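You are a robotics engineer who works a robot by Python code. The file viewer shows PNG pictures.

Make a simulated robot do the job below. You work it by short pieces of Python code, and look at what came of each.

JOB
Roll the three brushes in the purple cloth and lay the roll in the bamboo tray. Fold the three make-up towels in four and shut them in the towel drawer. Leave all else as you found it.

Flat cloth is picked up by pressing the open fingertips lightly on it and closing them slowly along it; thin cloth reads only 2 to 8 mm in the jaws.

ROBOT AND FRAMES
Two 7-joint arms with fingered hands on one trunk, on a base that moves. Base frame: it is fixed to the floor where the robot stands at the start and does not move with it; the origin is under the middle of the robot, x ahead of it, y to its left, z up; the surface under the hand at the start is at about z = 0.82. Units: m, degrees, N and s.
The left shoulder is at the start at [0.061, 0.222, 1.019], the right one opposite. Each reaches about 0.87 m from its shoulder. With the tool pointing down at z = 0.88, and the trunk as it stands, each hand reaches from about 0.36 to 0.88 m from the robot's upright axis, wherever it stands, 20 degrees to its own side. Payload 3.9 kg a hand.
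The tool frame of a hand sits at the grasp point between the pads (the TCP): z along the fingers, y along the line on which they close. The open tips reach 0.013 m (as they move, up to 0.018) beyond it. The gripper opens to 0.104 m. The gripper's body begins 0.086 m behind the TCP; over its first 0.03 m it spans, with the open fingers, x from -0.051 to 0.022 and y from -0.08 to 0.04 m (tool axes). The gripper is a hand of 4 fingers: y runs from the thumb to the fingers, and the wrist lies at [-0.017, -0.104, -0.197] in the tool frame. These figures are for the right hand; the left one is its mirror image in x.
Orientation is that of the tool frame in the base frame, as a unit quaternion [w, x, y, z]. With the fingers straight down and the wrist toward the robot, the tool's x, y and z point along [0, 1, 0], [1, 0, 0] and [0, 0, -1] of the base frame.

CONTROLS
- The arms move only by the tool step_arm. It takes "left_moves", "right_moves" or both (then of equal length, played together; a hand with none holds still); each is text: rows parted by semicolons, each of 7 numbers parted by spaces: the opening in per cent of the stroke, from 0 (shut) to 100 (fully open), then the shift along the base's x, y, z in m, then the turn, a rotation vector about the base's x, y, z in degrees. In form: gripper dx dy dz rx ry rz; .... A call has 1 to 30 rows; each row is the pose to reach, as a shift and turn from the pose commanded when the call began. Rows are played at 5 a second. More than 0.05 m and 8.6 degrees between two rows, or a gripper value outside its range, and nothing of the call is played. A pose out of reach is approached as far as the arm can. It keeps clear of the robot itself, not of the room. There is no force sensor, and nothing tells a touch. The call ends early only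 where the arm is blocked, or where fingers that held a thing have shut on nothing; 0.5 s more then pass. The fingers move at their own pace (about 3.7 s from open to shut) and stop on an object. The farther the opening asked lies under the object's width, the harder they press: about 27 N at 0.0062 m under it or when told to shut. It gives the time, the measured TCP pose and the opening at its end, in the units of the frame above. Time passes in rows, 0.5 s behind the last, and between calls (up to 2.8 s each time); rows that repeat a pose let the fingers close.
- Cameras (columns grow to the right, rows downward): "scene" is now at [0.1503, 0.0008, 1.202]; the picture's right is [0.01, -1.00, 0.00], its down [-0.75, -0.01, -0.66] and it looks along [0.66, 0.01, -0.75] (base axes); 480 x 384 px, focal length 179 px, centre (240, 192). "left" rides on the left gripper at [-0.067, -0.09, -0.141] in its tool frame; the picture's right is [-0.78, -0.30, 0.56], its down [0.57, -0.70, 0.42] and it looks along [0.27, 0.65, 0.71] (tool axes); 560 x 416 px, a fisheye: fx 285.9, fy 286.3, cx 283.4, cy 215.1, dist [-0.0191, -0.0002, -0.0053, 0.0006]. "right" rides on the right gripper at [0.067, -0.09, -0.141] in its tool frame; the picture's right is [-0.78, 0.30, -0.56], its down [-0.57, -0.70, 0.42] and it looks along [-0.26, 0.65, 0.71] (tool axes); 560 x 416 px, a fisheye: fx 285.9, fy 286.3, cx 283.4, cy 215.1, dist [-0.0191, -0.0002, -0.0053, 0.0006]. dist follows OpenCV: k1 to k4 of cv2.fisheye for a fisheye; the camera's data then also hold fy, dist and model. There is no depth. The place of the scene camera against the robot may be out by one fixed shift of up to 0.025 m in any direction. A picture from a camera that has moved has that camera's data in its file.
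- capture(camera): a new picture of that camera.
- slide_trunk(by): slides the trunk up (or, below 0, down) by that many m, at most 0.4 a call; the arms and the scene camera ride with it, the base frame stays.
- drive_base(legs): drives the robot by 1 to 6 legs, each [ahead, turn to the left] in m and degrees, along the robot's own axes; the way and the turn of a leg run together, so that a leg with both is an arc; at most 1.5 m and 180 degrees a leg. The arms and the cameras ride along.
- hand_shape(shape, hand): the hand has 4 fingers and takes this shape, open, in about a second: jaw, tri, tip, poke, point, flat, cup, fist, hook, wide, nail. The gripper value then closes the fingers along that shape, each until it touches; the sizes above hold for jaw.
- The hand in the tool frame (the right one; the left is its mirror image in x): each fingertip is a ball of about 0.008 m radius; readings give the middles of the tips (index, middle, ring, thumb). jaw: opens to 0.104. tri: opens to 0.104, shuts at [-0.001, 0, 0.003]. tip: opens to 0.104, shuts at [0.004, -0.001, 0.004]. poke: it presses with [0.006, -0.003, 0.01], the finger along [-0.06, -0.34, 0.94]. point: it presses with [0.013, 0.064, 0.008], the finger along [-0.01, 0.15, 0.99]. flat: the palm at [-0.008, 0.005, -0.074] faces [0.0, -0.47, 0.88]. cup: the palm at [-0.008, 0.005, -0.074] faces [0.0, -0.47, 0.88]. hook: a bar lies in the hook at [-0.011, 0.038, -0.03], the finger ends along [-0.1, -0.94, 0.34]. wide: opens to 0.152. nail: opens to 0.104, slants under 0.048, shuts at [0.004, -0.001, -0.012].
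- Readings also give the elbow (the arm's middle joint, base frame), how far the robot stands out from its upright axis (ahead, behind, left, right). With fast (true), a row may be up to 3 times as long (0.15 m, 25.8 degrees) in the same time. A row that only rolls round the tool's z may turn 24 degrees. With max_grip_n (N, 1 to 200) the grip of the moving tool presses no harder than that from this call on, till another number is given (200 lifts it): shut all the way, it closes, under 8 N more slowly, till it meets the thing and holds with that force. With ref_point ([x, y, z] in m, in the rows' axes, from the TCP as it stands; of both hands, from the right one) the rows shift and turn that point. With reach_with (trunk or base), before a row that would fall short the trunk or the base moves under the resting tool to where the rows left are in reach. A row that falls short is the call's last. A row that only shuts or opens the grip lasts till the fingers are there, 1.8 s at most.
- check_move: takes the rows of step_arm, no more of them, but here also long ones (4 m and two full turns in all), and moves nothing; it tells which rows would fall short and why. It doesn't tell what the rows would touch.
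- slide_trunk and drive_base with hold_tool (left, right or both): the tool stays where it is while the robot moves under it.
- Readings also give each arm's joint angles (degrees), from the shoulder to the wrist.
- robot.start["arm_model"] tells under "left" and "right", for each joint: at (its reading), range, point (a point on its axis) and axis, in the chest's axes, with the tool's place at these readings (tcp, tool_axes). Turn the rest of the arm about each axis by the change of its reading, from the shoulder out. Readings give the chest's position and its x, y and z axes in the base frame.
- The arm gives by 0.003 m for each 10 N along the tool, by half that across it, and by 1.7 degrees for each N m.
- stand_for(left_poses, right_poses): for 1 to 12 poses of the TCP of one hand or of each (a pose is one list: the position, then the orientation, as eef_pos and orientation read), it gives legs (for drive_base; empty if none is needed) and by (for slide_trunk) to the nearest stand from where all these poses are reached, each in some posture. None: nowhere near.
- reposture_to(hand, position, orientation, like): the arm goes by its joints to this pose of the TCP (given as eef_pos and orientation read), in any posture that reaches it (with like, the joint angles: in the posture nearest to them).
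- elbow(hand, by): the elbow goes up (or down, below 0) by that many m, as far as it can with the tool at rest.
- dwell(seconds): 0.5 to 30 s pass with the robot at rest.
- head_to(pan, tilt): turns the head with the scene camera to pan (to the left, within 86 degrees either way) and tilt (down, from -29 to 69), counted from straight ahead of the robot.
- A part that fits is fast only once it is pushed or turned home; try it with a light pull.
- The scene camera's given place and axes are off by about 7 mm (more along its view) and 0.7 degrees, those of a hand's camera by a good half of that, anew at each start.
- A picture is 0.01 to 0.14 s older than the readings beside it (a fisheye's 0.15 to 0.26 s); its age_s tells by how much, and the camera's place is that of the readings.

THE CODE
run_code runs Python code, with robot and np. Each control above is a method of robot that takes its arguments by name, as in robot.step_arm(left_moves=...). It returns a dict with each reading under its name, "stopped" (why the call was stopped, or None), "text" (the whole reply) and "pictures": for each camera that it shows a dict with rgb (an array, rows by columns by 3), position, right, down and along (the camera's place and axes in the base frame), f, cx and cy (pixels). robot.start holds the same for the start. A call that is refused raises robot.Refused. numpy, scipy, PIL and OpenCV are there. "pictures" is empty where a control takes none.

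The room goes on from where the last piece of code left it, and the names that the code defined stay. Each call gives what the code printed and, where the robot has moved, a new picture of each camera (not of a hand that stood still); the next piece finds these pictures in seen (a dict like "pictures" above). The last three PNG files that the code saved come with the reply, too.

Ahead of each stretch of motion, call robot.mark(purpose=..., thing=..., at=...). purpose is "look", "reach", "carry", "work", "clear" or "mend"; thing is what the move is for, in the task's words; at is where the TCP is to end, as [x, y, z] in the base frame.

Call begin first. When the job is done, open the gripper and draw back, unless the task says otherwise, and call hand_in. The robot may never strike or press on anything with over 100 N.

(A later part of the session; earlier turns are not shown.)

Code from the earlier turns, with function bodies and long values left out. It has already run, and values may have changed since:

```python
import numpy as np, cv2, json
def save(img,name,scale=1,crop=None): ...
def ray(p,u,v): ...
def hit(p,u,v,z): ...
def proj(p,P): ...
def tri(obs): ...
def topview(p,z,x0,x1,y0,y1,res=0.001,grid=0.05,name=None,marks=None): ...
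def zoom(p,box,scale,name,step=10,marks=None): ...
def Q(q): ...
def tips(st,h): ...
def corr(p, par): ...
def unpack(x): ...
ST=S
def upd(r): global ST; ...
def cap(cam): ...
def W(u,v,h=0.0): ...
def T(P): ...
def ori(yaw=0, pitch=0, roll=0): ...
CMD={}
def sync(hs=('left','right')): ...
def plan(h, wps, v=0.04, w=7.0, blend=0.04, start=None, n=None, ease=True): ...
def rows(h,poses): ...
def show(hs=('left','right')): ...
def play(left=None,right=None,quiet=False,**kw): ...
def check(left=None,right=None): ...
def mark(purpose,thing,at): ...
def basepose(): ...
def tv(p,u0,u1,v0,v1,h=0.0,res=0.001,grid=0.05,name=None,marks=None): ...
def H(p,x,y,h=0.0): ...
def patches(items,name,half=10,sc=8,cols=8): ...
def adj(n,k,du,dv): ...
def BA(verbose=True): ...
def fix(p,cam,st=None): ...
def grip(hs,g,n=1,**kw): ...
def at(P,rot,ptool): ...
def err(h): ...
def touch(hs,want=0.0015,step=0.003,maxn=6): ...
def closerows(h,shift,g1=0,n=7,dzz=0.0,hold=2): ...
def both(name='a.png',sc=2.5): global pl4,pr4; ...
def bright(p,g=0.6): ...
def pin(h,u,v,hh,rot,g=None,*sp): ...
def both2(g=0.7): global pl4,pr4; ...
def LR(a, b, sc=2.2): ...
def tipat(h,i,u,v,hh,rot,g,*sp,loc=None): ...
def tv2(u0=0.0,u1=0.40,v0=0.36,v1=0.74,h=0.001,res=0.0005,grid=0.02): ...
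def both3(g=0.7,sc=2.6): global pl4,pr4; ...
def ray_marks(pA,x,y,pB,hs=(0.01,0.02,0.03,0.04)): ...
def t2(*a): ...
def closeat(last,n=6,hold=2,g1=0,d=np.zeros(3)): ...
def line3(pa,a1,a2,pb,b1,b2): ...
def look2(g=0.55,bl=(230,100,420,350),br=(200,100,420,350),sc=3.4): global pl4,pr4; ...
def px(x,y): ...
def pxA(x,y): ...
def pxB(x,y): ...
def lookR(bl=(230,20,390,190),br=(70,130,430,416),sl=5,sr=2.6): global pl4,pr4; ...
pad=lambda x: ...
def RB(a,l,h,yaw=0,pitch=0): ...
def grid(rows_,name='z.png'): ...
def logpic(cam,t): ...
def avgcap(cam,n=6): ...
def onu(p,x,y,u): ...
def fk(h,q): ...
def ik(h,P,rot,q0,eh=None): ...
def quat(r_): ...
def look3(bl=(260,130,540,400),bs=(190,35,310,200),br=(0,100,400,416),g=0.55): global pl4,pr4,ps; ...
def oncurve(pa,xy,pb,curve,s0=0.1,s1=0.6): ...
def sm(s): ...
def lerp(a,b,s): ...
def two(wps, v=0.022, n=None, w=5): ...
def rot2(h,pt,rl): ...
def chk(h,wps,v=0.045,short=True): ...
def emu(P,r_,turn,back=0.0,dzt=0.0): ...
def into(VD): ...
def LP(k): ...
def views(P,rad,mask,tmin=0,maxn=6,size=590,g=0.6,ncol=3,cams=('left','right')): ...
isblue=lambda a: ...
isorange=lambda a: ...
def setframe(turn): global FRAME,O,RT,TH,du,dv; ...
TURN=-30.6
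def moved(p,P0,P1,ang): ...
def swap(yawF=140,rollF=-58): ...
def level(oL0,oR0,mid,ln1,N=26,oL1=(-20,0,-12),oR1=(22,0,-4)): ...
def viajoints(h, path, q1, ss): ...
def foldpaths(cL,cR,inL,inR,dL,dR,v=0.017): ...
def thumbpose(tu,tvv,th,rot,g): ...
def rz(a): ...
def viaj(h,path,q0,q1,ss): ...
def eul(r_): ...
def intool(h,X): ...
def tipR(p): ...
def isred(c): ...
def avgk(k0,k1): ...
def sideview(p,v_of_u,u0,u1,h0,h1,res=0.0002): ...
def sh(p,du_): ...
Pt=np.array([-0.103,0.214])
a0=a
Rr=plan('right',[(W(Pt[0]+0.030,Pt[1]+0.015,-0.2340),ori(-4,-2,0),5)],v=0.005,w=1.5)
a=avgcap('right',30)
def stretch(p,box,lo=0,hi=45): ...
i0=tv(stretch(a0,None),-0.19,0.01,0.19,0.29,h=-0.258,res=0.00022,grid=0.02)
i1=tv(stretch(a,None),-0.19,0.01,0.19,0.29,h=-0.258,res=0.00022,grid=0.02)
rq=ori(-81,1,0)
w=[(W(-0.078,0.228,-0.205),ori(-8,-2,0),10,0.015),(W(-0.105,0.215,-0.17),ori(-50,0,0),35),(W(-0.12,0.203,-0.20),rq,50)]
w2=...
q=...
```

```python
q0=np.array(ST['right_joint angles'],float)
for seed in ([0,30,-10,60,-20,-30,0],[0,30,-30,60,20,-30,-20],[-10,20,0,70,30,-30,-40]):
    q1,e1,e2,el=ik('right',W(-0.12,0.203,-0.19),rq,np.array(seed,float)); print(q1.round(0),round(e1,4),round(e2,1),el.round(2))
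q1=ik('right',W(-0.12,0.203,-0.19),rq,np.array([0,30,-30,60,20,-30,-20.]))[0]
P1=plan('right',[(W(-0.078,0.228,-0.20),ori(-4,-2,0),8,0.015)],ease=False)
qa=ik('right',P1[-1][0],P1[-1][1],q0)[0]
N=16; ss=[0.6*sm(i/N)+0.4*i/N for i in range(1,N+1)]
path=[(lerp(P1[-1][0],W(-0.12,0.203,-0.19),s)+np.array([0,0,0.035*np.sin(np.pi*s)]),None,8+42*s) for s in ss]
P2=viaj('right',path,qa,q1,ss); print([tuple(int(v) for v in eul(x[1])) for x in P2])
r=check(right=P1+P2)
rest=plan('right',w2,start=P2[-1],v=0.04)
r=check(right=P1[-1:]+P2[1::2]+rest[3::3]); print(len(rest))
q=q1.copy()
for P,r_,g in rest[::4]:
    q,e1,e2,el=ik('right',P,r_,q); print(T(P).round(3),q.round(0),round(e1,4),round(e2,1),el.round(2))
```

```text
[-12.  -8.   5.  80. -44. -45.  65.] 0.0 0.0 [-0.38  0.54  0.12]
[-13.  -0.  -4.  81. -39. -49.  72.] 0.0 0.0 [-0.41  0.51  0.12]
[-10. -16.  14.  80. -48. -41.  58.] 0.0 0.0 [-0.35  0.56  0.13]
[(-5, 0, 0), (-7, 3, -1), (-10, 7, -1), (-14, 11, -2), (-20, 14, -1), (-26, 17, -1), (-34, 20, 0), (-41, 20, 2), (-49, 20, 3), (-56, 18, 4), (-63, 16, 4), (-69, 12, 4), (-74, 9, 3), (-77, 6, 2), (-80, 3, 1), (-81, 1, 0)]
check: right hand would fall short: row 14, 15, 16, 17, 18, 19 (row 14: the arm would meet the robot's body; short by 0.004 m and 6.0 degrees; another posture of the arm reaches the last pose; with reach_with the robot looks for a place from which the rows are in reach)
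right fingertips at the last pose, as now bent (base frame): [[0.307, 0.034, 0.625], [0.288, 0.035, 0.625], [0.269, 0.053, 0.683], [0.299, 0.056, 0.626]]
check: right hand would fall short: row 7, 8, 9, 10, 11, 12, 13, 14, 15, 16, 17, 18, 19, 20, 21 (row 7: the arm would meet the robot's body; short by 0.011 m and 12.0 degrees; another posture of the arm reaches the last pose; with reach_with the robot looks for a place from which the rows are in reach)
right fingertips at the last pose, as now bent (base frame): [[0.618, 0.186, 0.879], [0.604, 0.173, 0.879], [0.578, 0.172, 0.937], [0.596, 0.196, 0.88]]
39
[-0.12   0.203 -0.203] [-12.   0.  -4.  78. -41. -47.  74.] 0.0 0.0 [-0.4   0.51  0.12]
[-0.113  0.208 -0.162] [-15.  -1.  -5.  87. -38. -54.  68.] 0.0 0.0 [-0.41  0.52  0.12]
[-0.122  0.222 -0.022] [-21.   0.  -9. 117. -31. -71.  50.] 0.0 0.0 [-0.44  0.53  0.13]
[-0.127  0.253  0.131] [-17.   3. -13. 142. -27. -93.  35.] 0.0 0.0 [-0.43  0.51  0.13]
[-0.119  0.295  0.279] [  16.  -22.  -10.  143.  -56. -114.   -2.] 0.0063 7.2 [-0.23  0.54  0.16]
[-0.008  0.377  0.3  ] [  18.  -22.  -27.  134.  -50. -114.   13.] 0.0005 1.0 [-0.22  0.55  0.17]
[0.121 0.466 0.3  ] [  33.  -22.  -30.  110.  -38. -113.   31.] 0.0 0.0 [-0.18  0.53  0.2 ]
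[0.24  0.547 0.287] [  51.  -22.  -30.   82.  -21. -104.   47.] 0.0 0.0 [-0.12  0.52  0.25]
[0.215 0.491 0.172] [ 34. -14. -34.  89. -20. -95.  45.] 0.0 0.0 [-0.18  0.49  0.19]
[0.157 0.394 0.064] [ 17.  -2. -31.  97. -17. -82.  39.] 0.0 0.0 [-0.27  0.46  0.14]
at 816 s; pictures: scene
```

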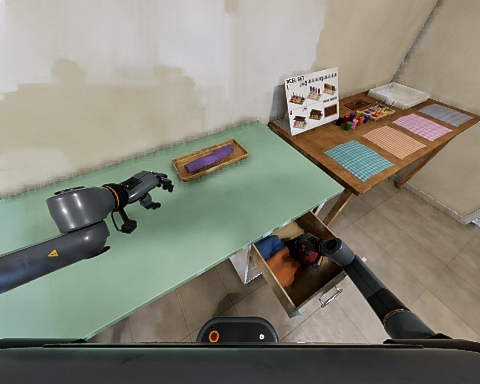

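```python
rq=ori(106,0,0)
w=[(W(-0.078,0.228,-0.205),ori(0,-2,0),10,0.015),(W(-0.10,0.215,-0.165),ori(50,0,0),35),(W(-0.118,0.195,-0.19),rq,48)]
w2=[(W(-0.118,0.195,-0.245),rq,48),(W(-0.10,0.20,-0.12),rq,0),(W(-0.13,0.22,0.05),ori(100,0,0),0),(W(-0.12,0.27,0.30),ori(75,0,0),0)]
setframe(TURN)
w2+=[(W(0.37,0.74,0.30),ori(90,0,0),0),(W(0.37,0.74,0.22),ori(90,0,0),0),(W(0.27,0.76,0.14),ori(90,0,0),0),(W(0.16,0.78,0.03),ori(90,0,0),0)]
print([T(x[0]).round(2) for x in w2]); setframe(0); print([T(x[0]).round(2) for x in w2])
print(chk('right',w)); print(chk('right',w+w2[:1])); print(chk('right',w+w2[:4])); print(chk('right',w+w2))
q=np.array(ST['right_joint angles'],float)
for P,r_,g in plan('right',w+w2,v=0.04)[::4]:
    q,e1,e2,el=ik('right',P,r_,q); print(T(P).round(3),q.round(0),round(e1,4),round(e2,1),el.round(2))
```

```text
[array([ 0.12,  0.37, -0.24]), array([ 0.13,  0.38, -0.12]), array([0.1 , 0.38, 0.05]), array([0.08, 0.43, 0.3 ]), array([0.37, 0.74, 0.3 ]), array([0.37, 0.74, 0.22]), array([0.27, 0.76, 0.14]), array([0.16, 0.78, 0.03])]
[array([-0.12,  0.19, -0.25]), array([-0.1 ,  0.2 , -0.12]), array([-0.13,  0.22,  0.05]), array([-0.12,  0.27,  0.3 ]), array([0.29, 0.39, 0.3 ]), array([0.29, 0.39, 0.22]), array([0.21, 0.45, 0.14]), array([0.13, 0.53, 0.03])]
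(19, 'every row is in reach')
(20, 'right hand would fall short: row 19, 20 (row 19: joint 4 at its end (1 is at the shoulder); short by 0.031 m and 2.0 degrees; the last pose is in reach with the trunk moved by -0.15 m; with reach_with the robot looks for a place f')
(34, 'right hand would fall short: row 17, 18 (row 17: joint 4 at its end (1 is at the shoulder); short by 0.022 m and 2.0 degrees; another posture of the arm reaches the last pose; with reach_with the robot looks for a place from which')
(52, 'right hand would fall short: row 11, 12 (row 11: joint 4 at its end (1 is at the shoulder); short by 0.02 m and 5.0 degrees; another posture of the arm reaches the last pose; with reach_with the robot looks for a place from which ')
[-0.074  0.229 -0.229] [  -2.   30.  -14.   59. -107.   30.  119.] 0.0 0.0 [-0.42  0.36  0.15]
[-0.085  0.224 -0.193] [ -1.  34. -13.  62. -99.  44. 100.] 0.0 0.0 [-0.43  0.34  0.17]
[-0.097  0.217 -0.171] [  6.  37. -15.  55. -94.  63.  75.] 0.0 0.0 [-0.41  0.31  0.18]
[-0.107  0.208 -0.174] [ 18.  37. -21.  40. -96.  78.  51.] 0.0 0.0 [-0.35  0.29  0.19]
[-0.116  0.198 -0.187] [  31.   32.  -29.   20. -104.   86.   24.] 0.0 0.0 [-0.28  0.29  0.21]
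[-0.111  0.197 -0.197] [  38.   24.   24.    7. -163.   87.   12.] 0.0003 0.4 [-0.25  0.29  0.23]
[-0.11   0.207 -0.061] [  17.   30.    5.   62. -131.  114.   36.] 0.0 0.0 [-0.34  0.31  0.18]
[-0.128  0.229  0.094] [ 12.  51.  -4.  87. -94. 114.  66.] 0.0 0.0 [-0.41  0.26  0.24]
[-0.122  0.26   0.25 ] [ 17.  59.   4. 100. -76. 114.  99.] 0.0 0.0 [-0.41  0.23  0.28]
[-0.017  0.3    0.3  ] [ 39.  51.  -7.  92. -82. 110. 117.] 0.0 0.0 [-0.31  0.22  0.3 ]
[0.136 0.343 0.3  ] [ 60.  35. -20.  68. -94. 102. 118.] 0.0 0.0 [-0.19  0.26  0.33]
[0.278 0.384 0.29 ] [  86.   14.  -25.   17. -101.   89.  105.] 0.0 0.0 [-0.09  0.36  0.43]
[0.239 0.429 0.17 ] [  62.   17.  -30.   49. -104.   82.  116.] 0.0 0.0 [-0.14  0.33  0.31]
[0.152 0.506 0.063] [  40.   21.  -37.   76. -110.   73.  126.] 0.0 0.0 [-0.22  0.32  0.22]
at 816 s; pictures: scene
```

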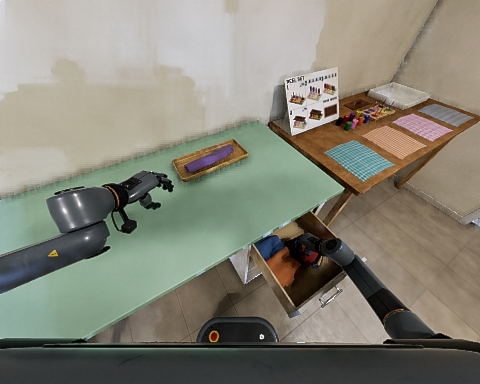

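```python
rq=ori(-84,0,0)
for pk in (28,34,40):
    w=[(W(-0.078,0.228,-0.20),ori(-4,2,0),10,0.015),(W(-0.07,0.22,-0.125),ori(-8,pk-6,0),20),(W(-0.075,0.205,-0.10),ori(-35,pk,0),30),(W(-0.10,0.195,-0.125),ori(-68,pk-12,0),42),(W(-0.118,0.198,-0.19),rq,48)]
    w2=[(W(-0.118,0.198,-0.247),rq,48),(W(-0.10,0.21,-0.12),rq,0),(W(-0.125,0.24,0.05),ori(-78,6,0),0),(W(-0.11,0.29,0.29),ori(-60,20,0),0),(W(0.31,0.42,0.29),ori(-65,15,0),0),(W(0.31,0.42,0.22),ori(-70,8,0),0),(W(0.21,0.42,0.14),ori(-72,4,0),0),(W(0.10,0.42,0.03),ori(-75,0,0),0)]
    print(pk,chk('right',w)); print(chk('right',w+w2[:1])); print(chk('right',w+w2[:4])); print(chk('right',w+w2))
```

```text
28 (19, 'every row is in reach')
(21, 'every row is in reach')
(34, "right hand would fall short: row 27, 28, 29, 30 (row 27: the arm would meet the robot's body; short by 0.021 m and 2.0 degrees; the last pose is in reach with the trunk moved by -0.1 m; with reach_with the robot looks for a place ")
(52, "right hand would fall short: row 18, 19, 20, 21 (row 18: the arm would meet the robot's body; short by 0.017 m and 2.0 degrees; another posture of the arm reaches the last pose; with reach_with the robot looks for a place from whi")
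34 (21, "right hand would fall short: row 13, 14, 15, 16, 17, 18, 19, 20, 21 (row 13: the arm would meet the robot's body; short by 0.006 m and 6.0 degrees; another posture of the arm reaches the last pose; with reach_with the robot looks ")
(22, "right hand would fall short: row 13, 14, 15, 16, 17, 18, 19, 20, 21, 22 (row 13: the arm would meet the robot's body; short by 0.006 m and 6.0 degrees; another posture of the arm reaches the last pose; with reach_with the robot lo")
(36, "right hand would fall short: row 11, 12, 13, 14, 15, 16, 17, 18, 19, 20, 28, 29, 30 (row 11: the arm would meet the robot's body; short by 0.006 m and 6.0 degrees; the last pose is in reach with the trunk moved by -0.1 m; with rea")
(53, "right hand would fall short: row 8, 9, 10, 11, 12, 13, 14, 15, 16, 17, 18, 19, 20, 21 (row 8: the arm would meet the robot's body; short by 0.014 m and 13.0 degrees; another posture of the arm reaches the last pose; with reach_wit")
40 (23, "right hand would fall short: row 14, 15, 16, 17, 18, 19, 20, 21, 22, 23 (row 14: the arm would meet the robot's body; short by 0.004 m and 4.0 degrees; another posture of the arm reaches the last pose; with reach_with the robot lo")
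(24, "right hand would fall short: row 14, 15, 16, 17, 18, 19, 20, 21, 22, 23, 24 (row 14: the arm would meet the robot's body; short by 0.005 m and 5.0 degrees; another posture of the arm reaches the last pose; with reach_with the robo")
(37, "right hand would fall short: row 12, 13, 14, 15, 16, 17, 18, 19, 20, 21, 22, 23, 24, 25, 26, 27, 28, 29, 30 (row 12: the arm would meet the robot's body; short by 0.015 m and 14.0 degrees; the last pose is in reach with the trunk ")
(55, "right hand would fall short: row 8, 9, 10, 11, 12, 13, 14, 15, 16, 17, 18, 19, 20, 21, 22, 23, 24, 25, 26, 27, 28, 29, 30 (row 8: the arm would meet the robot's body; short by 0.007 m and 7.0 degrees; another posture of the arm re")
at 816 s; pictures: scene
```

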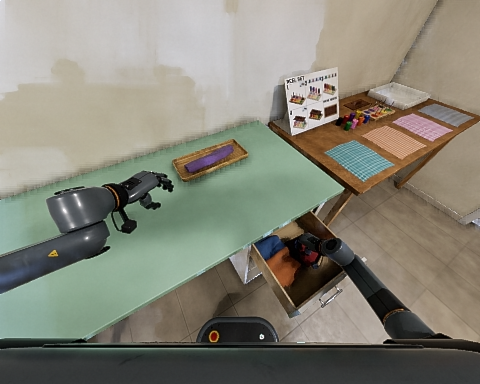

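```python
pk=28
w=[(W(-0.078,0.228,-0.20),ori(-4,2,0),10,0.015),(W(-0.07,0.22,-0.125),ori(-8,pk-6,0),20),(W(-0.075,0.205,-0.10),ori(-35,pk,0),30),(W(-0.10,0.195,-0.125),ori(-68,pk-12,0),42),(W(-0.118,0.198,-0.19),rq,48)]
Rr=plan('right',w,v=0.045); r=check(right=Rr)
if 'every row' in r['text']:
    mark('mend','red make-up towel',Rr[-1][0])
    ok=play(right=Rr)
    a=avgcap('right',8); b=avgcap('scene',6)
    grid([[zoom(bright(a,0.45),(100,100,460,416),2.8,None,20),tv(bright(a,0.45),-0.19,0.03,0.08,0.30,h=-0.254,res=0.00025,grid=0.02)]],'z.png')
```

```text
check: every row is in reach
right fingertips at the last pose, as now bent (base frame): [[0.307, 0.028, 0.625], [0.288, 0.031, 0.625], [0.27, 0.049, 0.683], [0.301, 0.051, 0.626]]
right uvh [-0.1174  0.1989 -0.19  ] err mm [ 0.6  0.9 -0. ] deg 0.4 gap 0.0489 q [-11.2, 13.1, -16.2, 81.5, -29.7, -57.3, 84.3] elbow [-0.43   0.455  0.127]
    tips [[0.0102, 0.0319, 0.0036], [-0.0108, 0.0333, 0.0041], [-0.0303, -0.0061, -0.0541], [-0.0009, -0.0331, 0.0033]]  tip h mm [-193.7 -194.3 -136.  -193.2]
t 820.6 chest [-0.319  0.716  0.41 ] 1.2292
at 821 s; pictures: scene, right, z.png
```

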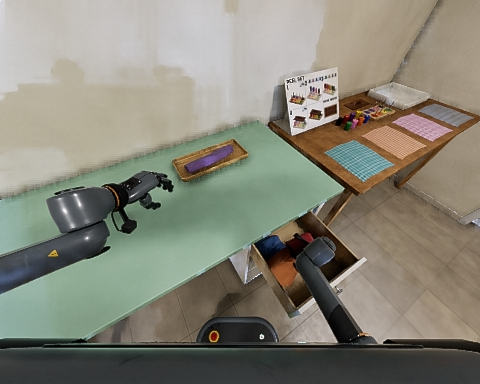

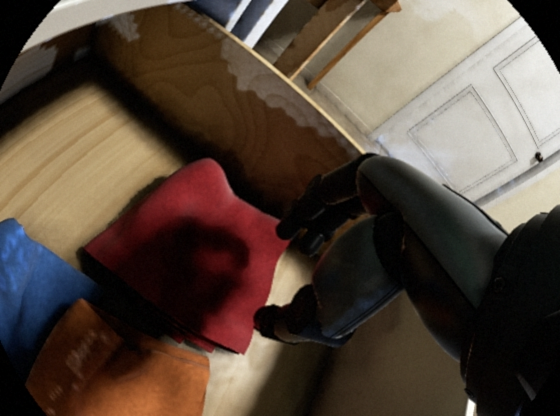

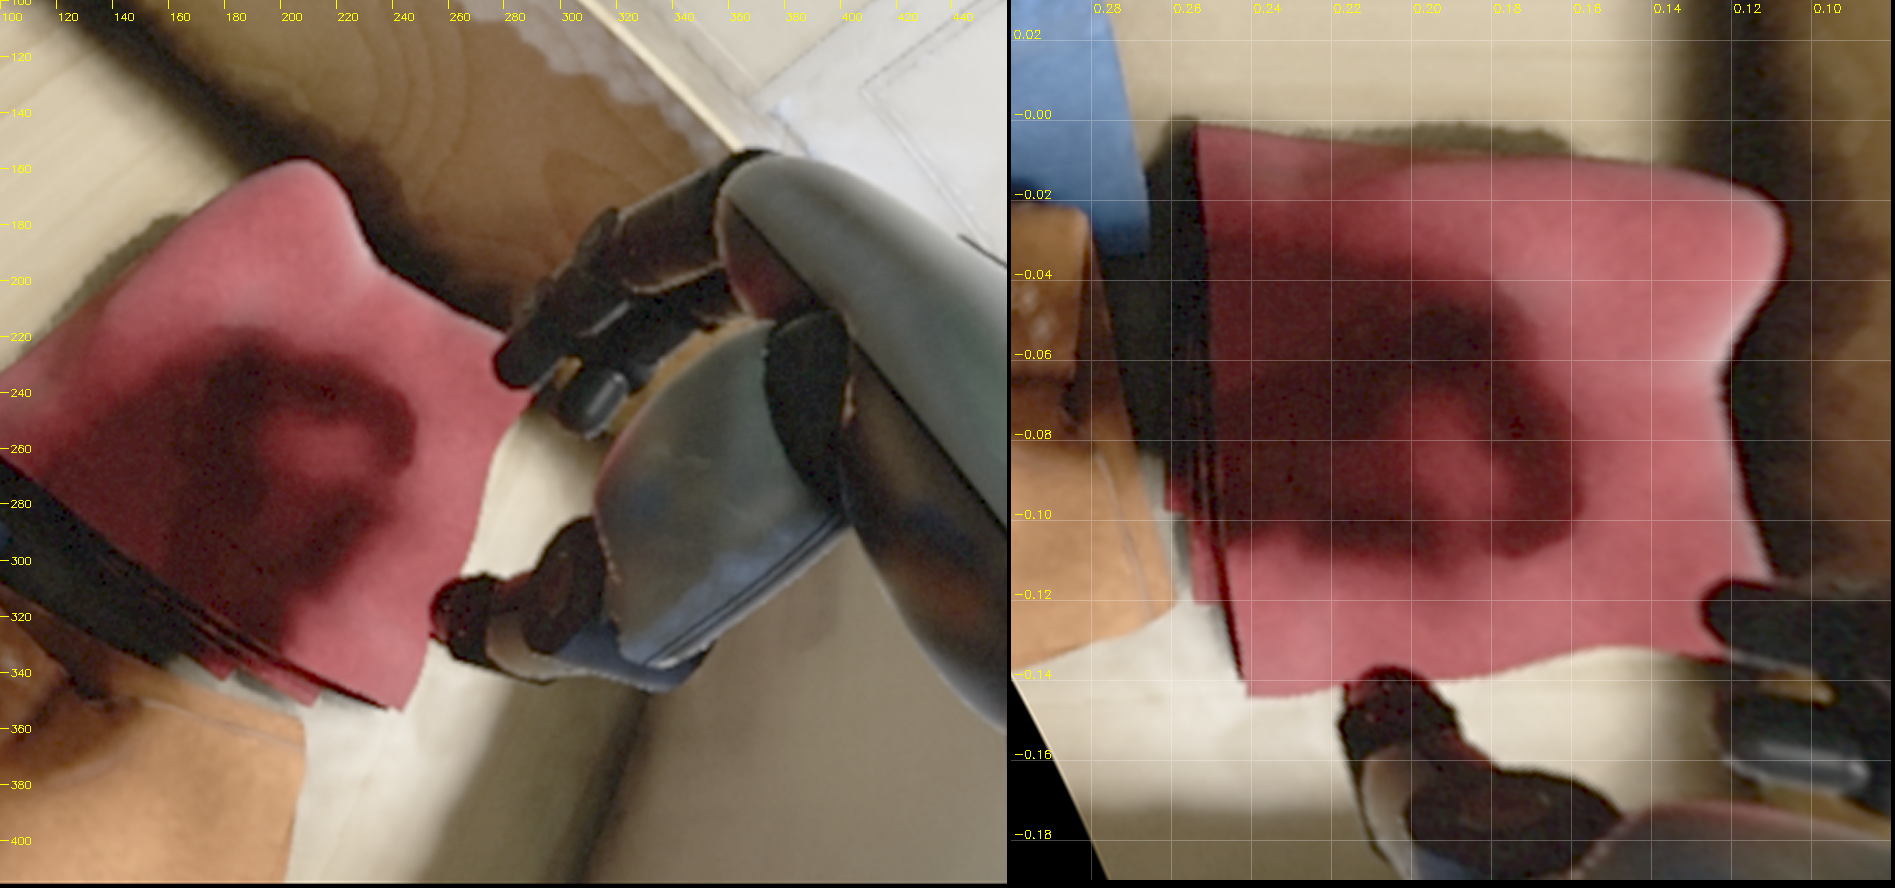

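```python
Pq=np.array([-0.1275,0.1955]); rq=ori(-88,0.5,0)
Rr=plan('right',[(W(*Pq,-0.225),rq,53),(W(*Pq,-0.243),rq,53,0.008)],v=0.016); r=check(right=Rr+[(W(*Pq,-0.25),rq,53)])
if 'every row' in r['text']:
    mark('mend','red make-up towel',Rr[-1][0])
    play(right=Rr)
    a=avgcap('right',8)
    grid([[zoom(bright(a,0.45),(100,100,460,416),2.8,None,20),tv(bright(a,0.45),-0.19,0.03,0.08,0.30,h=-0.254,res=0.00025,grid=0.02)]],'z.png')
```

```text
check: every row is in reach
right fingertips at the last pose, as now bent (base frame): [[0.296, 0.006, 0.565], [0.275, 0.008, 0.565], [0.261, 0.05, 0.623], [0.294, 0.072, 0.566]]
right uvh [-0.1271  0.1952 -0.2427] err mm [ 0.4 -0.3  0.3] deg 0.2 gap 0.054 q [-7.0, 12.8, -18.0, 67.1, -33.9, -51.7, 96.1] elbow [-0.408  0.445  0.125]
    tips [[0.0098, 0.0353, 0.0037], [-0.011, 0.0345, 0.0044], [-0.0303, -0.0061, -0.0541], [0.0, -0.0355, 0.0032]]  tip h mm [-246.2 -246.9 -188.7 -246.1]
t 822.4 chest [-0.319  0.716  0.41 ] 1.2294
at 822 s; pictures: scene, right, z.png
```

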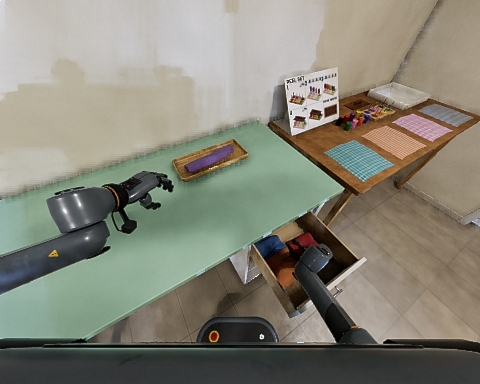

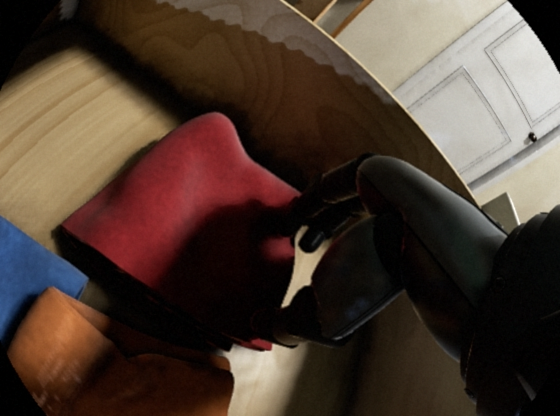

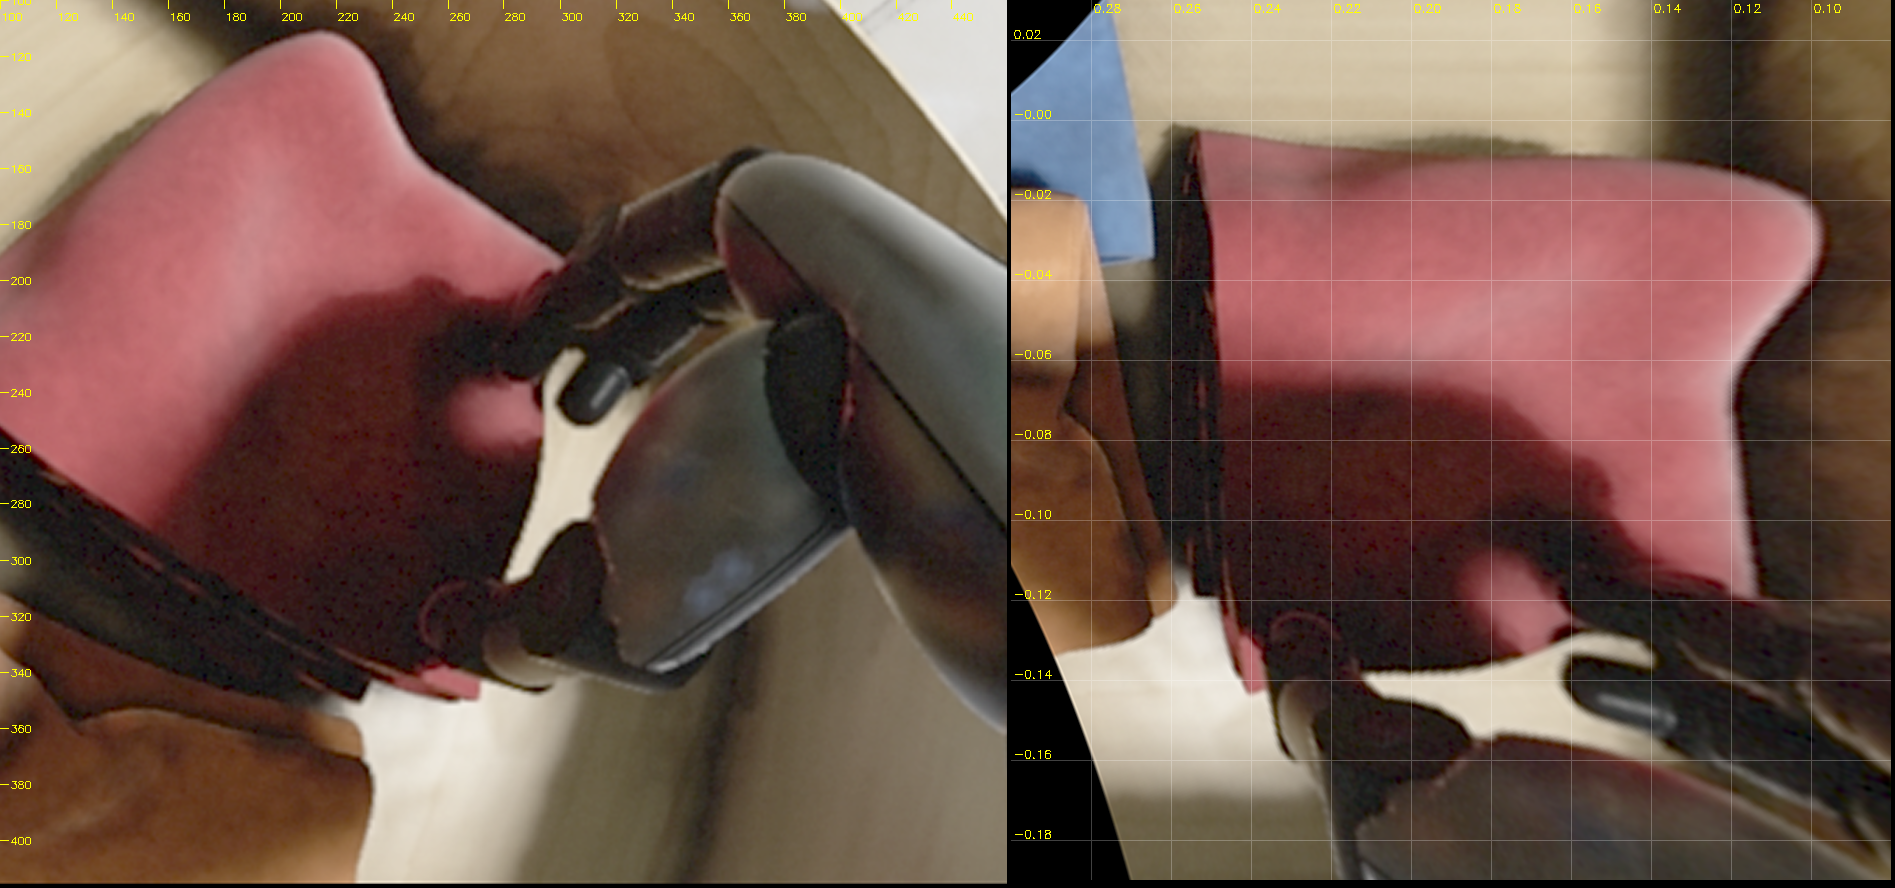

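```python
Pq=np.array([-0.1225,0.1955])
play(right=[(W(-0.126,0.1955,-0.237),rq,53),(W(*Pq,-0.238),rq,53),(W(*Pq,-0.244),rq,53),(W(*Pq,-0.2475),rq,53)],quiet=True); print(err('right'))
touch(['right'],want=0.0013,step=0.0025,maxn=3); show(['right'])
a=avgcap('right',10)
grid([[zoom(bright(a,0.4),(140,140,400,400),3.4,None,20),tv(bright(a,0.4),-0.19,0.03,0.08,0.30,h=-0.256,res=0.00025,grid=0.02)]],'z.png')
```

```text
[ 0.001  -0.0001  0.0024]
right uvh [-0.1215  0.1954 -0.2451] err mm [ 1.  -0.1  2.4] deg 0.2 gap 0.054 q [-5.9, 12.3, -18.0, 65.4, -34.4, -51.3, 96.8] elbow [-0.402  0.444  0.125]
    tips [[0.0098, 0.0353, 0.0037], [-0.011, 0.0345, 0.0044], [-0.0303, -0.0061, -0.0541], [0.0, -0.0355, 0.0032]]  tip h mm [-248.5 -249.3 -191.1 -248.6]
t 823.5 chest [-0.32   0.716  0.41 ] 1.2295
at 823 s; pictures: scene, right, z.png
```

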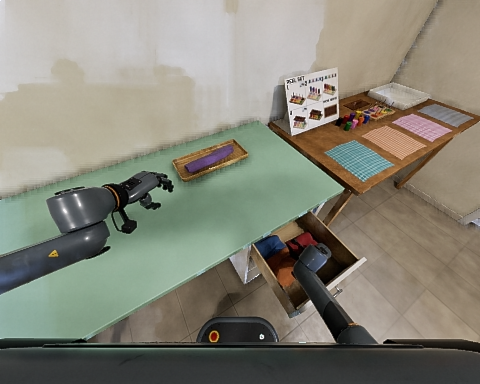

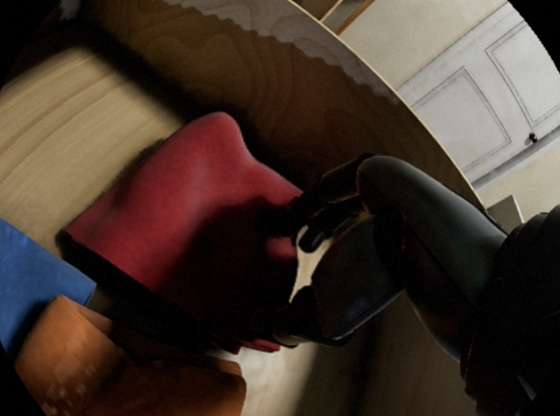

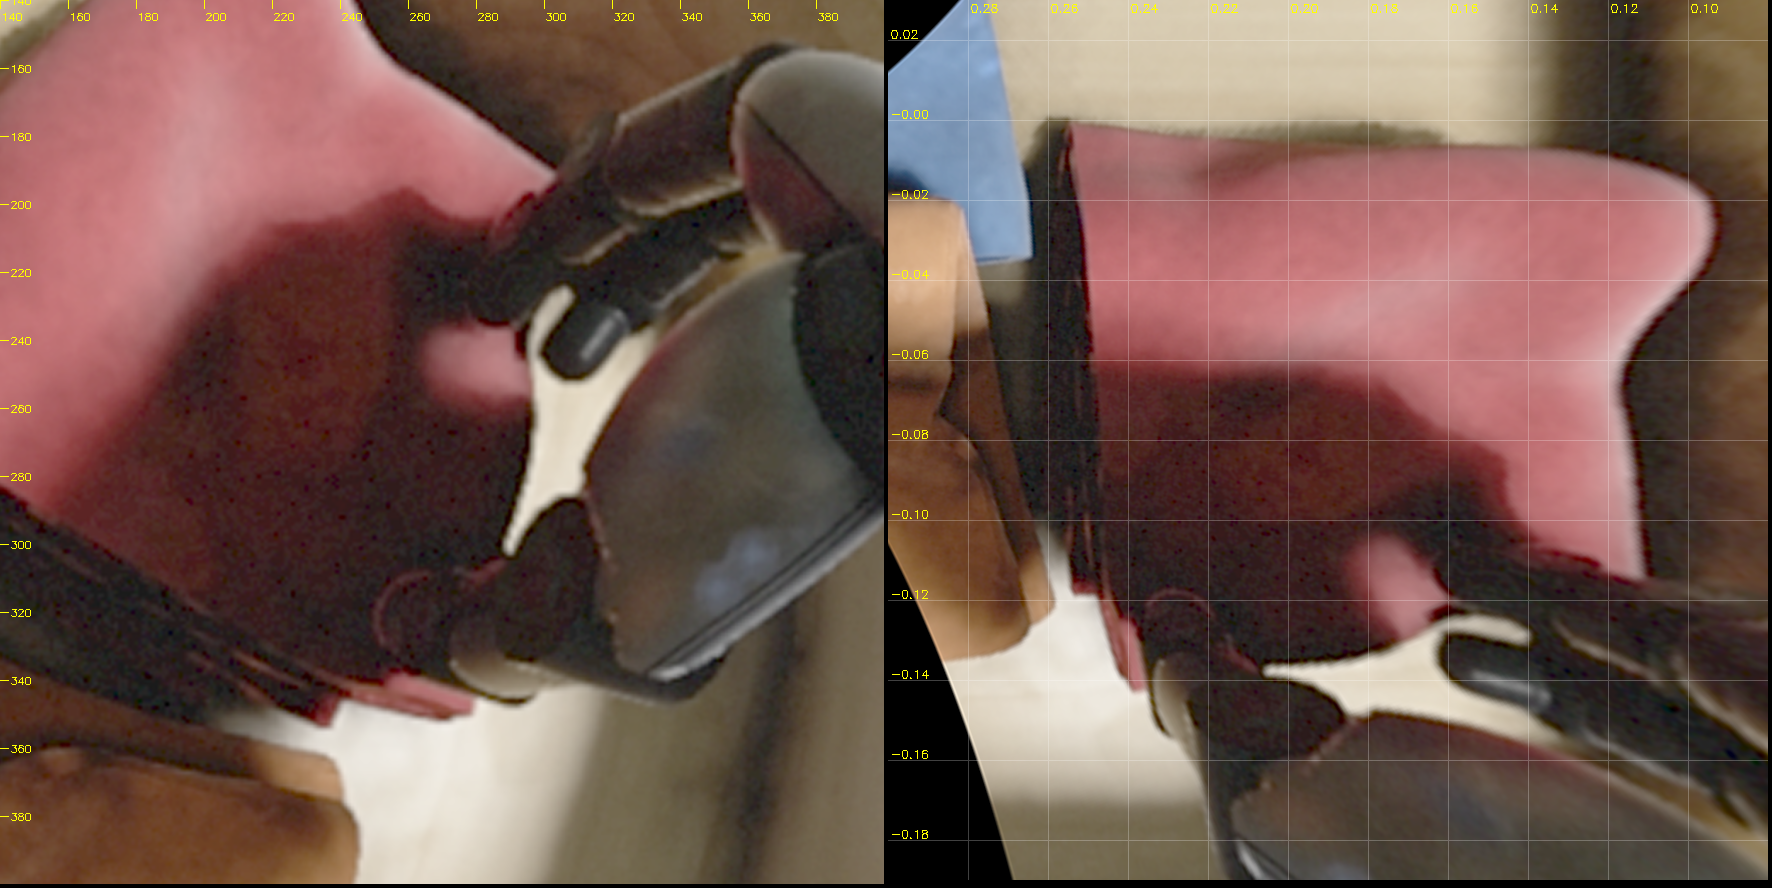

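```python
P0,r_,g=CMD['right']; CMD['right']=(P0+np.array([0,0,0.0]),r_,g)
play(right=closerows('right',0,g1=0,n=10,hold=2),max_grip_n=22)
a=avgcap('right',10)
grid([[zoom(bright(a,0.4),(100,100,400,400),3,None,20),tv(bright(a,0.4),-0.19,0.03,0.08,0.30,h=-0.254,res=0.00025,grid=0.02)]],'z.png')
```

```text
right uvh [-0.1214  0.1951 -0.2451] err mm [ 1.1 -0.4  2.4] deg 0.4 gap 0.0122 q [-5.9, 12.3, -18.0, 65.4, -34.5, -51.3, 96.9] elbow [-0.402  0.444  0.125]
    tips [[0.0082, 0.0157, 0.0042], [-0.0115, 0.0117, 0.0016], [-0.03, -0.0053, -0.065], [0.0012, -0.0079, 0.0007]]  tip h mm [-249.1 -246.7 -180.3 -245.9]
t 827.1 chest [-0.319  0.716  0.41 ] 1.2294
at 827 s; pictures: scene, right, z.png
```

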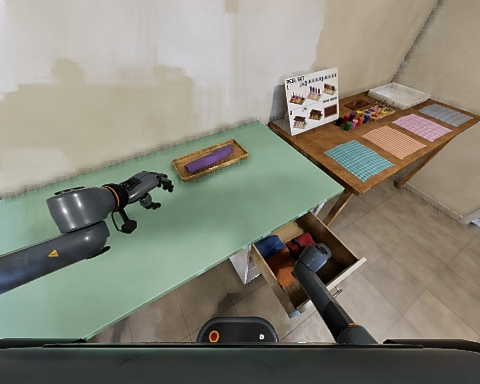

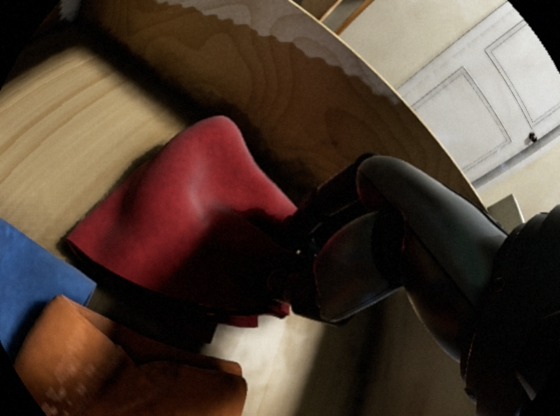

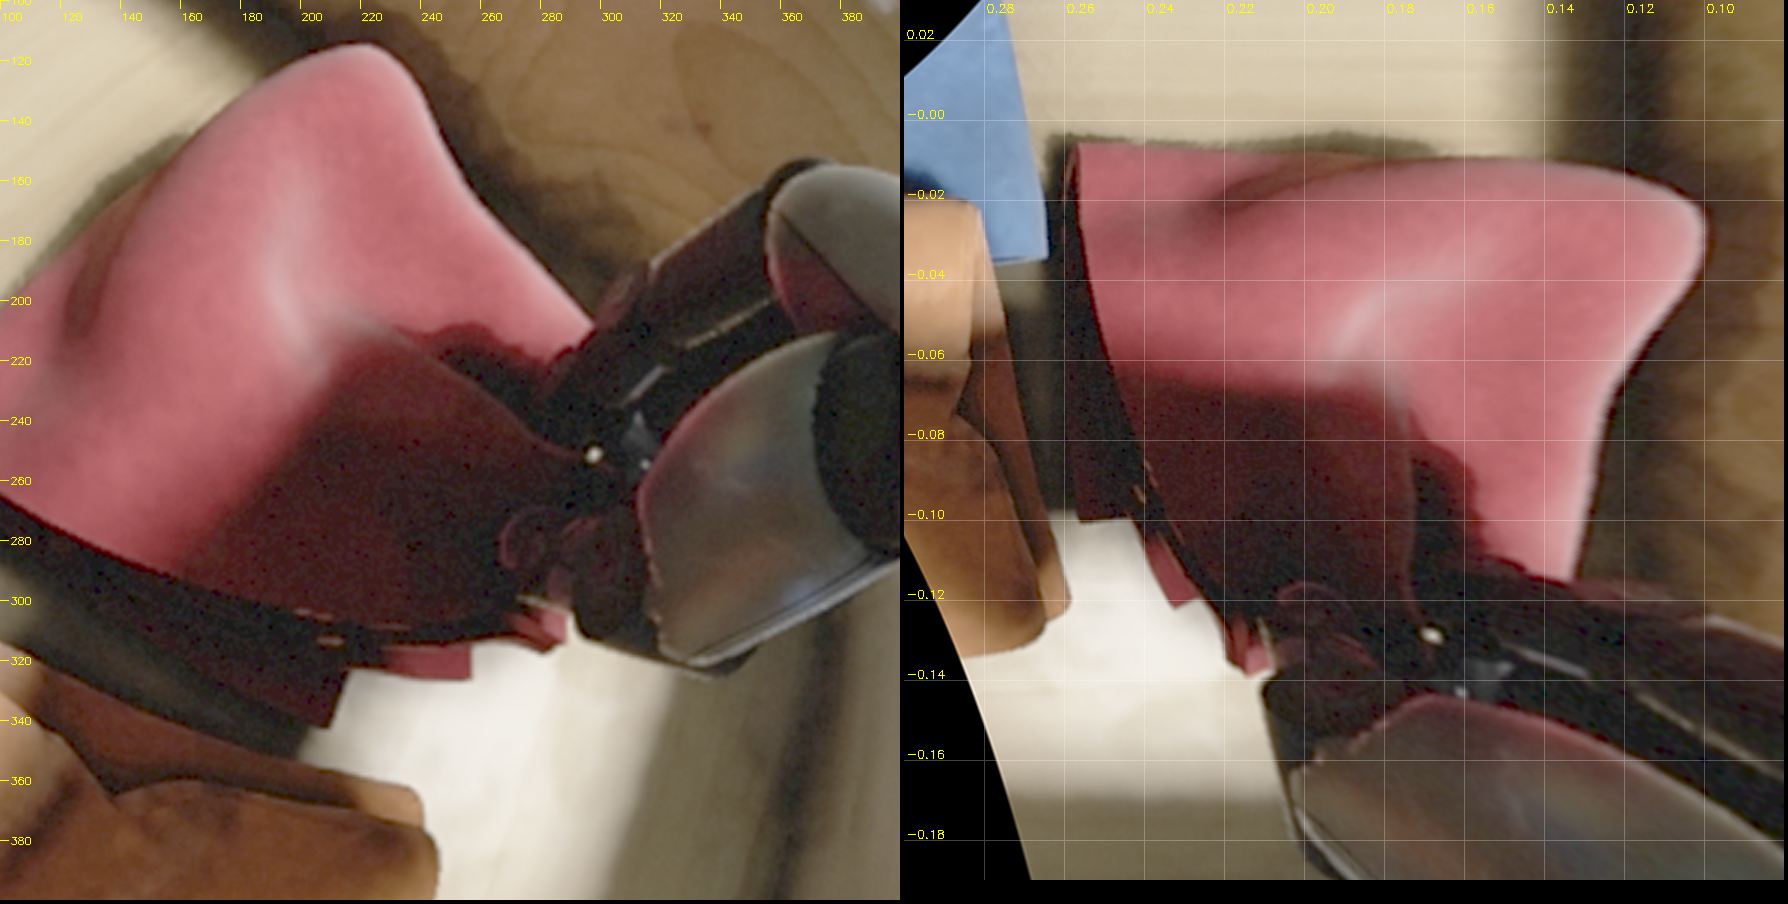

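```python
Rr=plan('right',[(W(-0.119,0.196,-0.215),rq,0,0.008),(W(-0.10,0.20,-0.125),ori(-84,3,0),0,0.016)]); check(right=Rr)
mark('mend','red make-up towel',Rr[-1][0])
play(right=Rr)
a=avgcap('right',4); b=avgcap('scene',3)
grid([[zoom(bright(a,0.45),(80,120,400,416),3,None,20),zoom(bright(b,0.5),(270,215,345,290),11,None,5)]],'z.png')
```

```text
check: every row is in reach
right fingertips at the last pose, as now bent (base frame): [[0.325, 0.022, 0.691], [0.306, 0.028, 0.693], [0.288, 0.049, 0.758], [0.319, 0.047, 0.693]]
right uvh [-0.1004  0.2    -0.125 ] err mm [-0.4  0.   0. ] deg 0.4 gap 0.0115 q [-12.3, 14.0, -17.4, 93.4, -30.1, -66.5, 80.9] elbow [-0.437  0.455  0.128]
    tips [[0.0082, 0.0157, 0.0042], [-0.0115, 0.0117, 0.0016], [-0.03, -0.0053, -0.065], [0.0006, -0.0073, 0.0007]]  tip h mm [-128.4 -126.1  -60.4 -126. ]
t 829.9 chest [-0.319  0.716  0.41 ] 1.2289
at 830 s; pictures: scene, right, z.png
```

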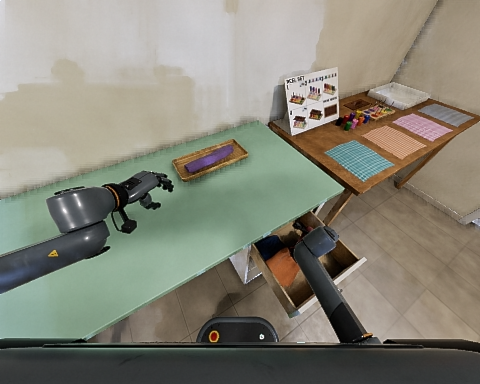

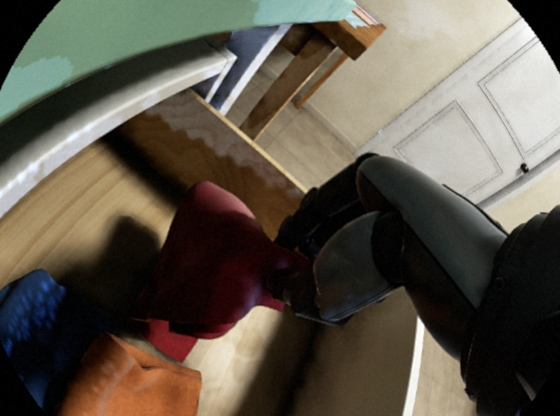

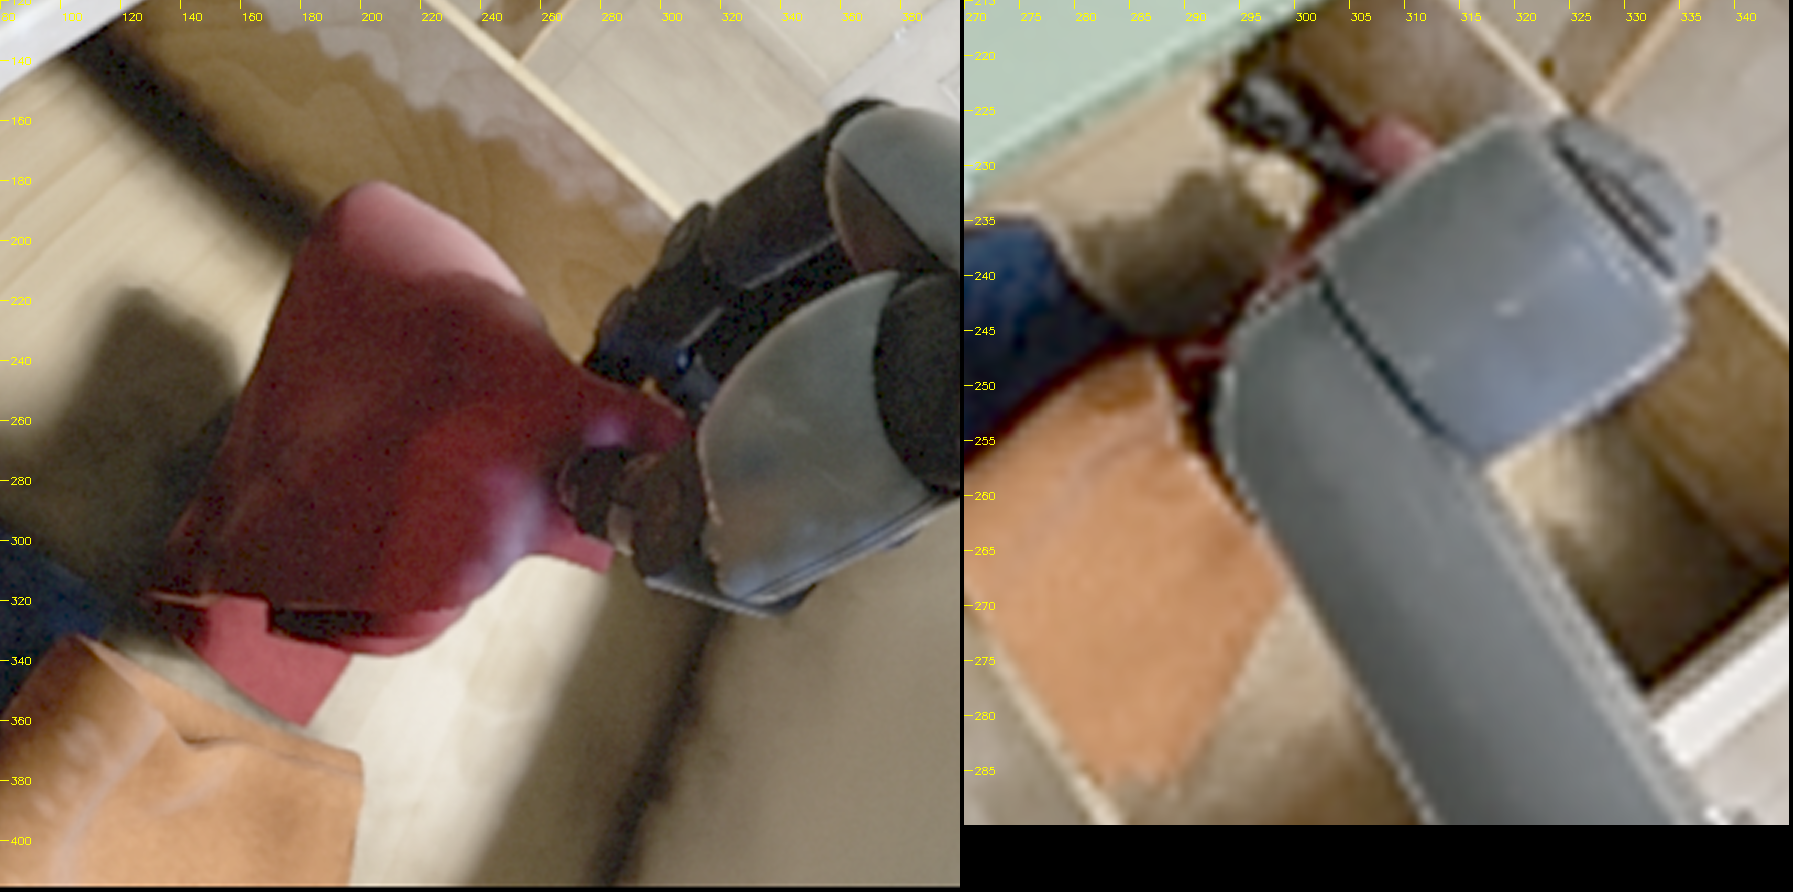

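```python
a=avgcap('right',16)
zoom(stretch(a,None,5,110),(110,160,330,380),5.5,'z.png',10)
for n_,xy,h in [('L1',(181,361),-0.265),('apexL',(128,318),-0.25),('apexL',(128,318),-0.23),('apexR',(203,182),-0.2),('apexR',(203,182),-0.23)]: print(n_,H(a,*xy,h).round(3))
print(T(a['position']))
```

```text
L1 [-0.103  0.258 -0.265]
apexL [-0.04   0.258 -0.25 ]
apexL [-0.04   0.261 -0.23 ]
apexR [-0.015  0.122 -0.2  ]
apexR [-0.011  0.097 -0.23 ]
[-0.0429  0.3034  0.0121]
at 830 s; pictures: z.png
```

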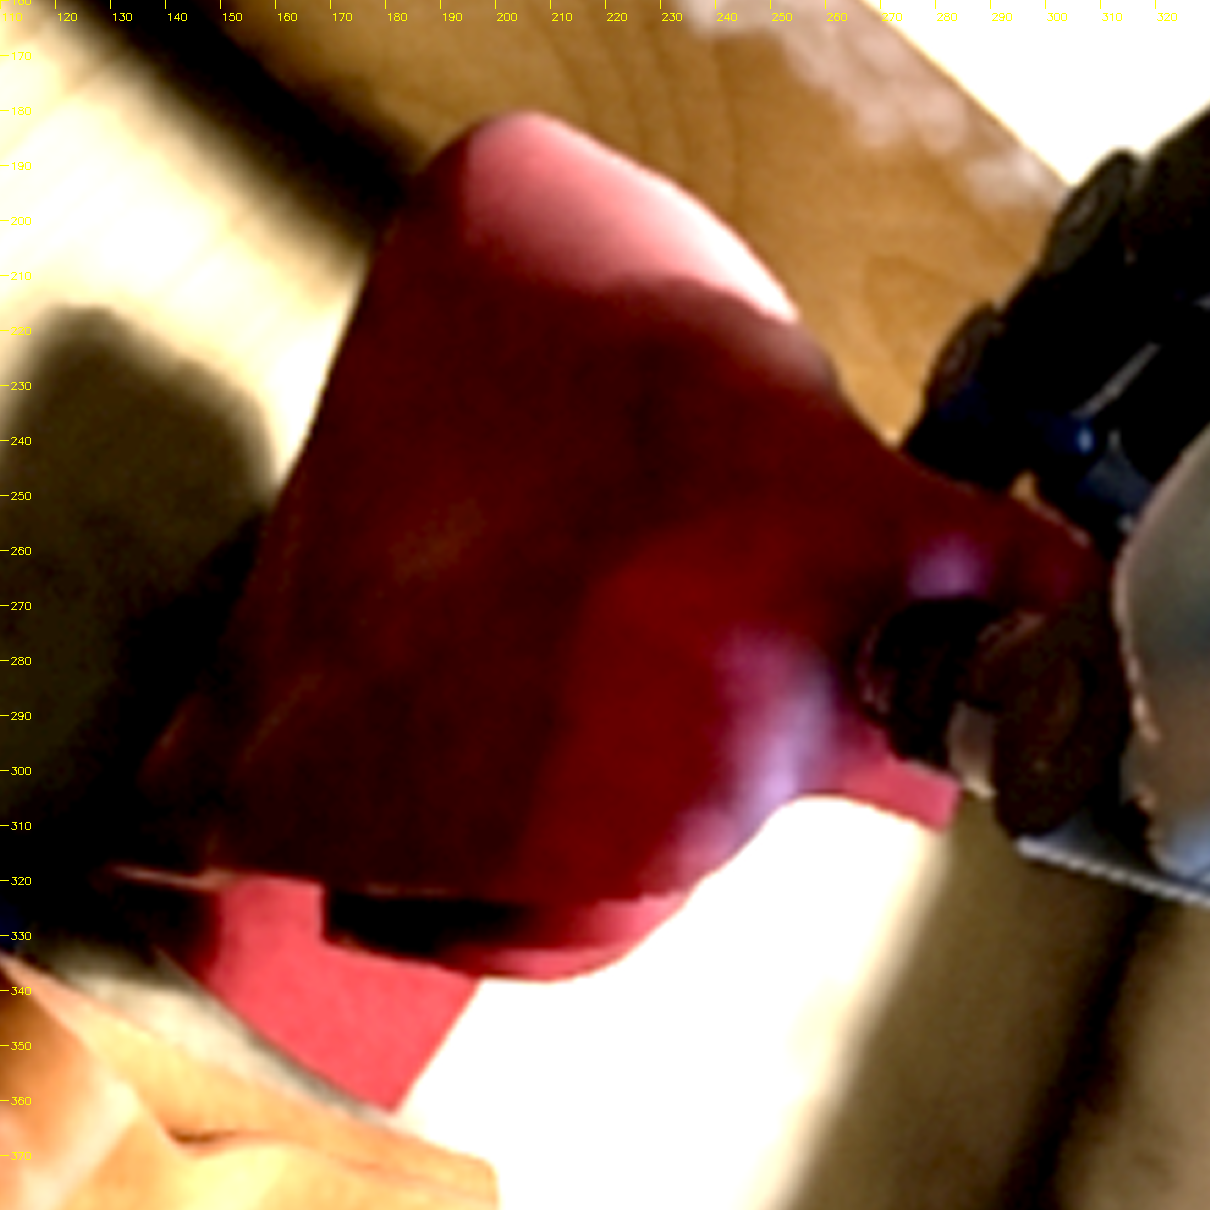

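```python
w=[(W(-0.084,0.210,-0.15),ori(-87,2,12),0),(W(-0.083,0.210,-0.205),ori(-91,1,11),0),(W(-0.088,0.208,-0.233),ori(-94,0.5,5),0)]
Rr=plan('right',w,v=0.01,w=3)
print([tuple(T(P+r_.apply([0.067,-0.09,-0.141])).round(3)[[0,2]]) for P,r_,g in Rr])
r=check(right=Rr)
if 'every row' in r['text']:
    mark('mend','red make-up towel',Rr[-1][0])
    play(right=Rr)
    a=avgcap('right',14)
    grid([[zoom(stretch(a,None,3,110),(80,100,380,400),3,None,20),tv(stretch(a,None,3,110),-0.17,0.05,0.08,0.30,h=-0.256,res=0.00025,grid=0.02)]],'z.png')
```

```text
[(np.float64(-0.044), np.float64(0.01)), (np.float64(-0.045), np.float64(0.008)), (np.float64(-0.047), np.float64(0.006)), (np.float64(-0.049), np.float64(0.003)), (np.float64(-0.051), np.float64(-0.001)), (np.float64(-0.051), np.float64(-0.008)), (np.float64(-0.049), np.float64(-0.017)), (np.float64(-0.047), np.float64(-0.027)), (np.float64(-0.046), np.float64(-0.036)), (np.float64(-0.044), np.float64(-0.045)), (np.float64(-0.042), np.float64(-0.055)), (np.float64(-0.038), np.float64(-0.065)), (np.float64(-0.033), np.float64(-0.075)), (np.float64(-0.029), np.float64(-0.084)), (np.float64(-0.027), np.float64(-0.087))]
check: every row is in reach
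right fingertips at the last pose, as now bent (base frame): [[0.335, 0.027, 0.583], [0.318, 0.036, 0.583], [0.298, 0.059, 0.647], [0.334, 0.051, 0.585]]
right uvh [-0.0879  0.2085 -0.2322] err mm [0.1 0.5 0.8] deg 0.2 gap 0.0111 q [-3.5, 13.1, -23.2, 66.6, -32.6, -56.0, 107.2] elbow [-0.393  0.437  0.125]
    tips [[0.0082, 0.0157, 0.0042], [-0.0115, 0.0117, 0.0016], [-0.03, -0.0053, -0.065], [-0.0001, -0.0076, 0.0017]]  tip h mm [-235.5 -234.7 -170.2 -234. ]
t 833.4 chest [-0.319  0.716  0.41 ] 1.2291
at 833 s; pictures: scene, right, z.png
```

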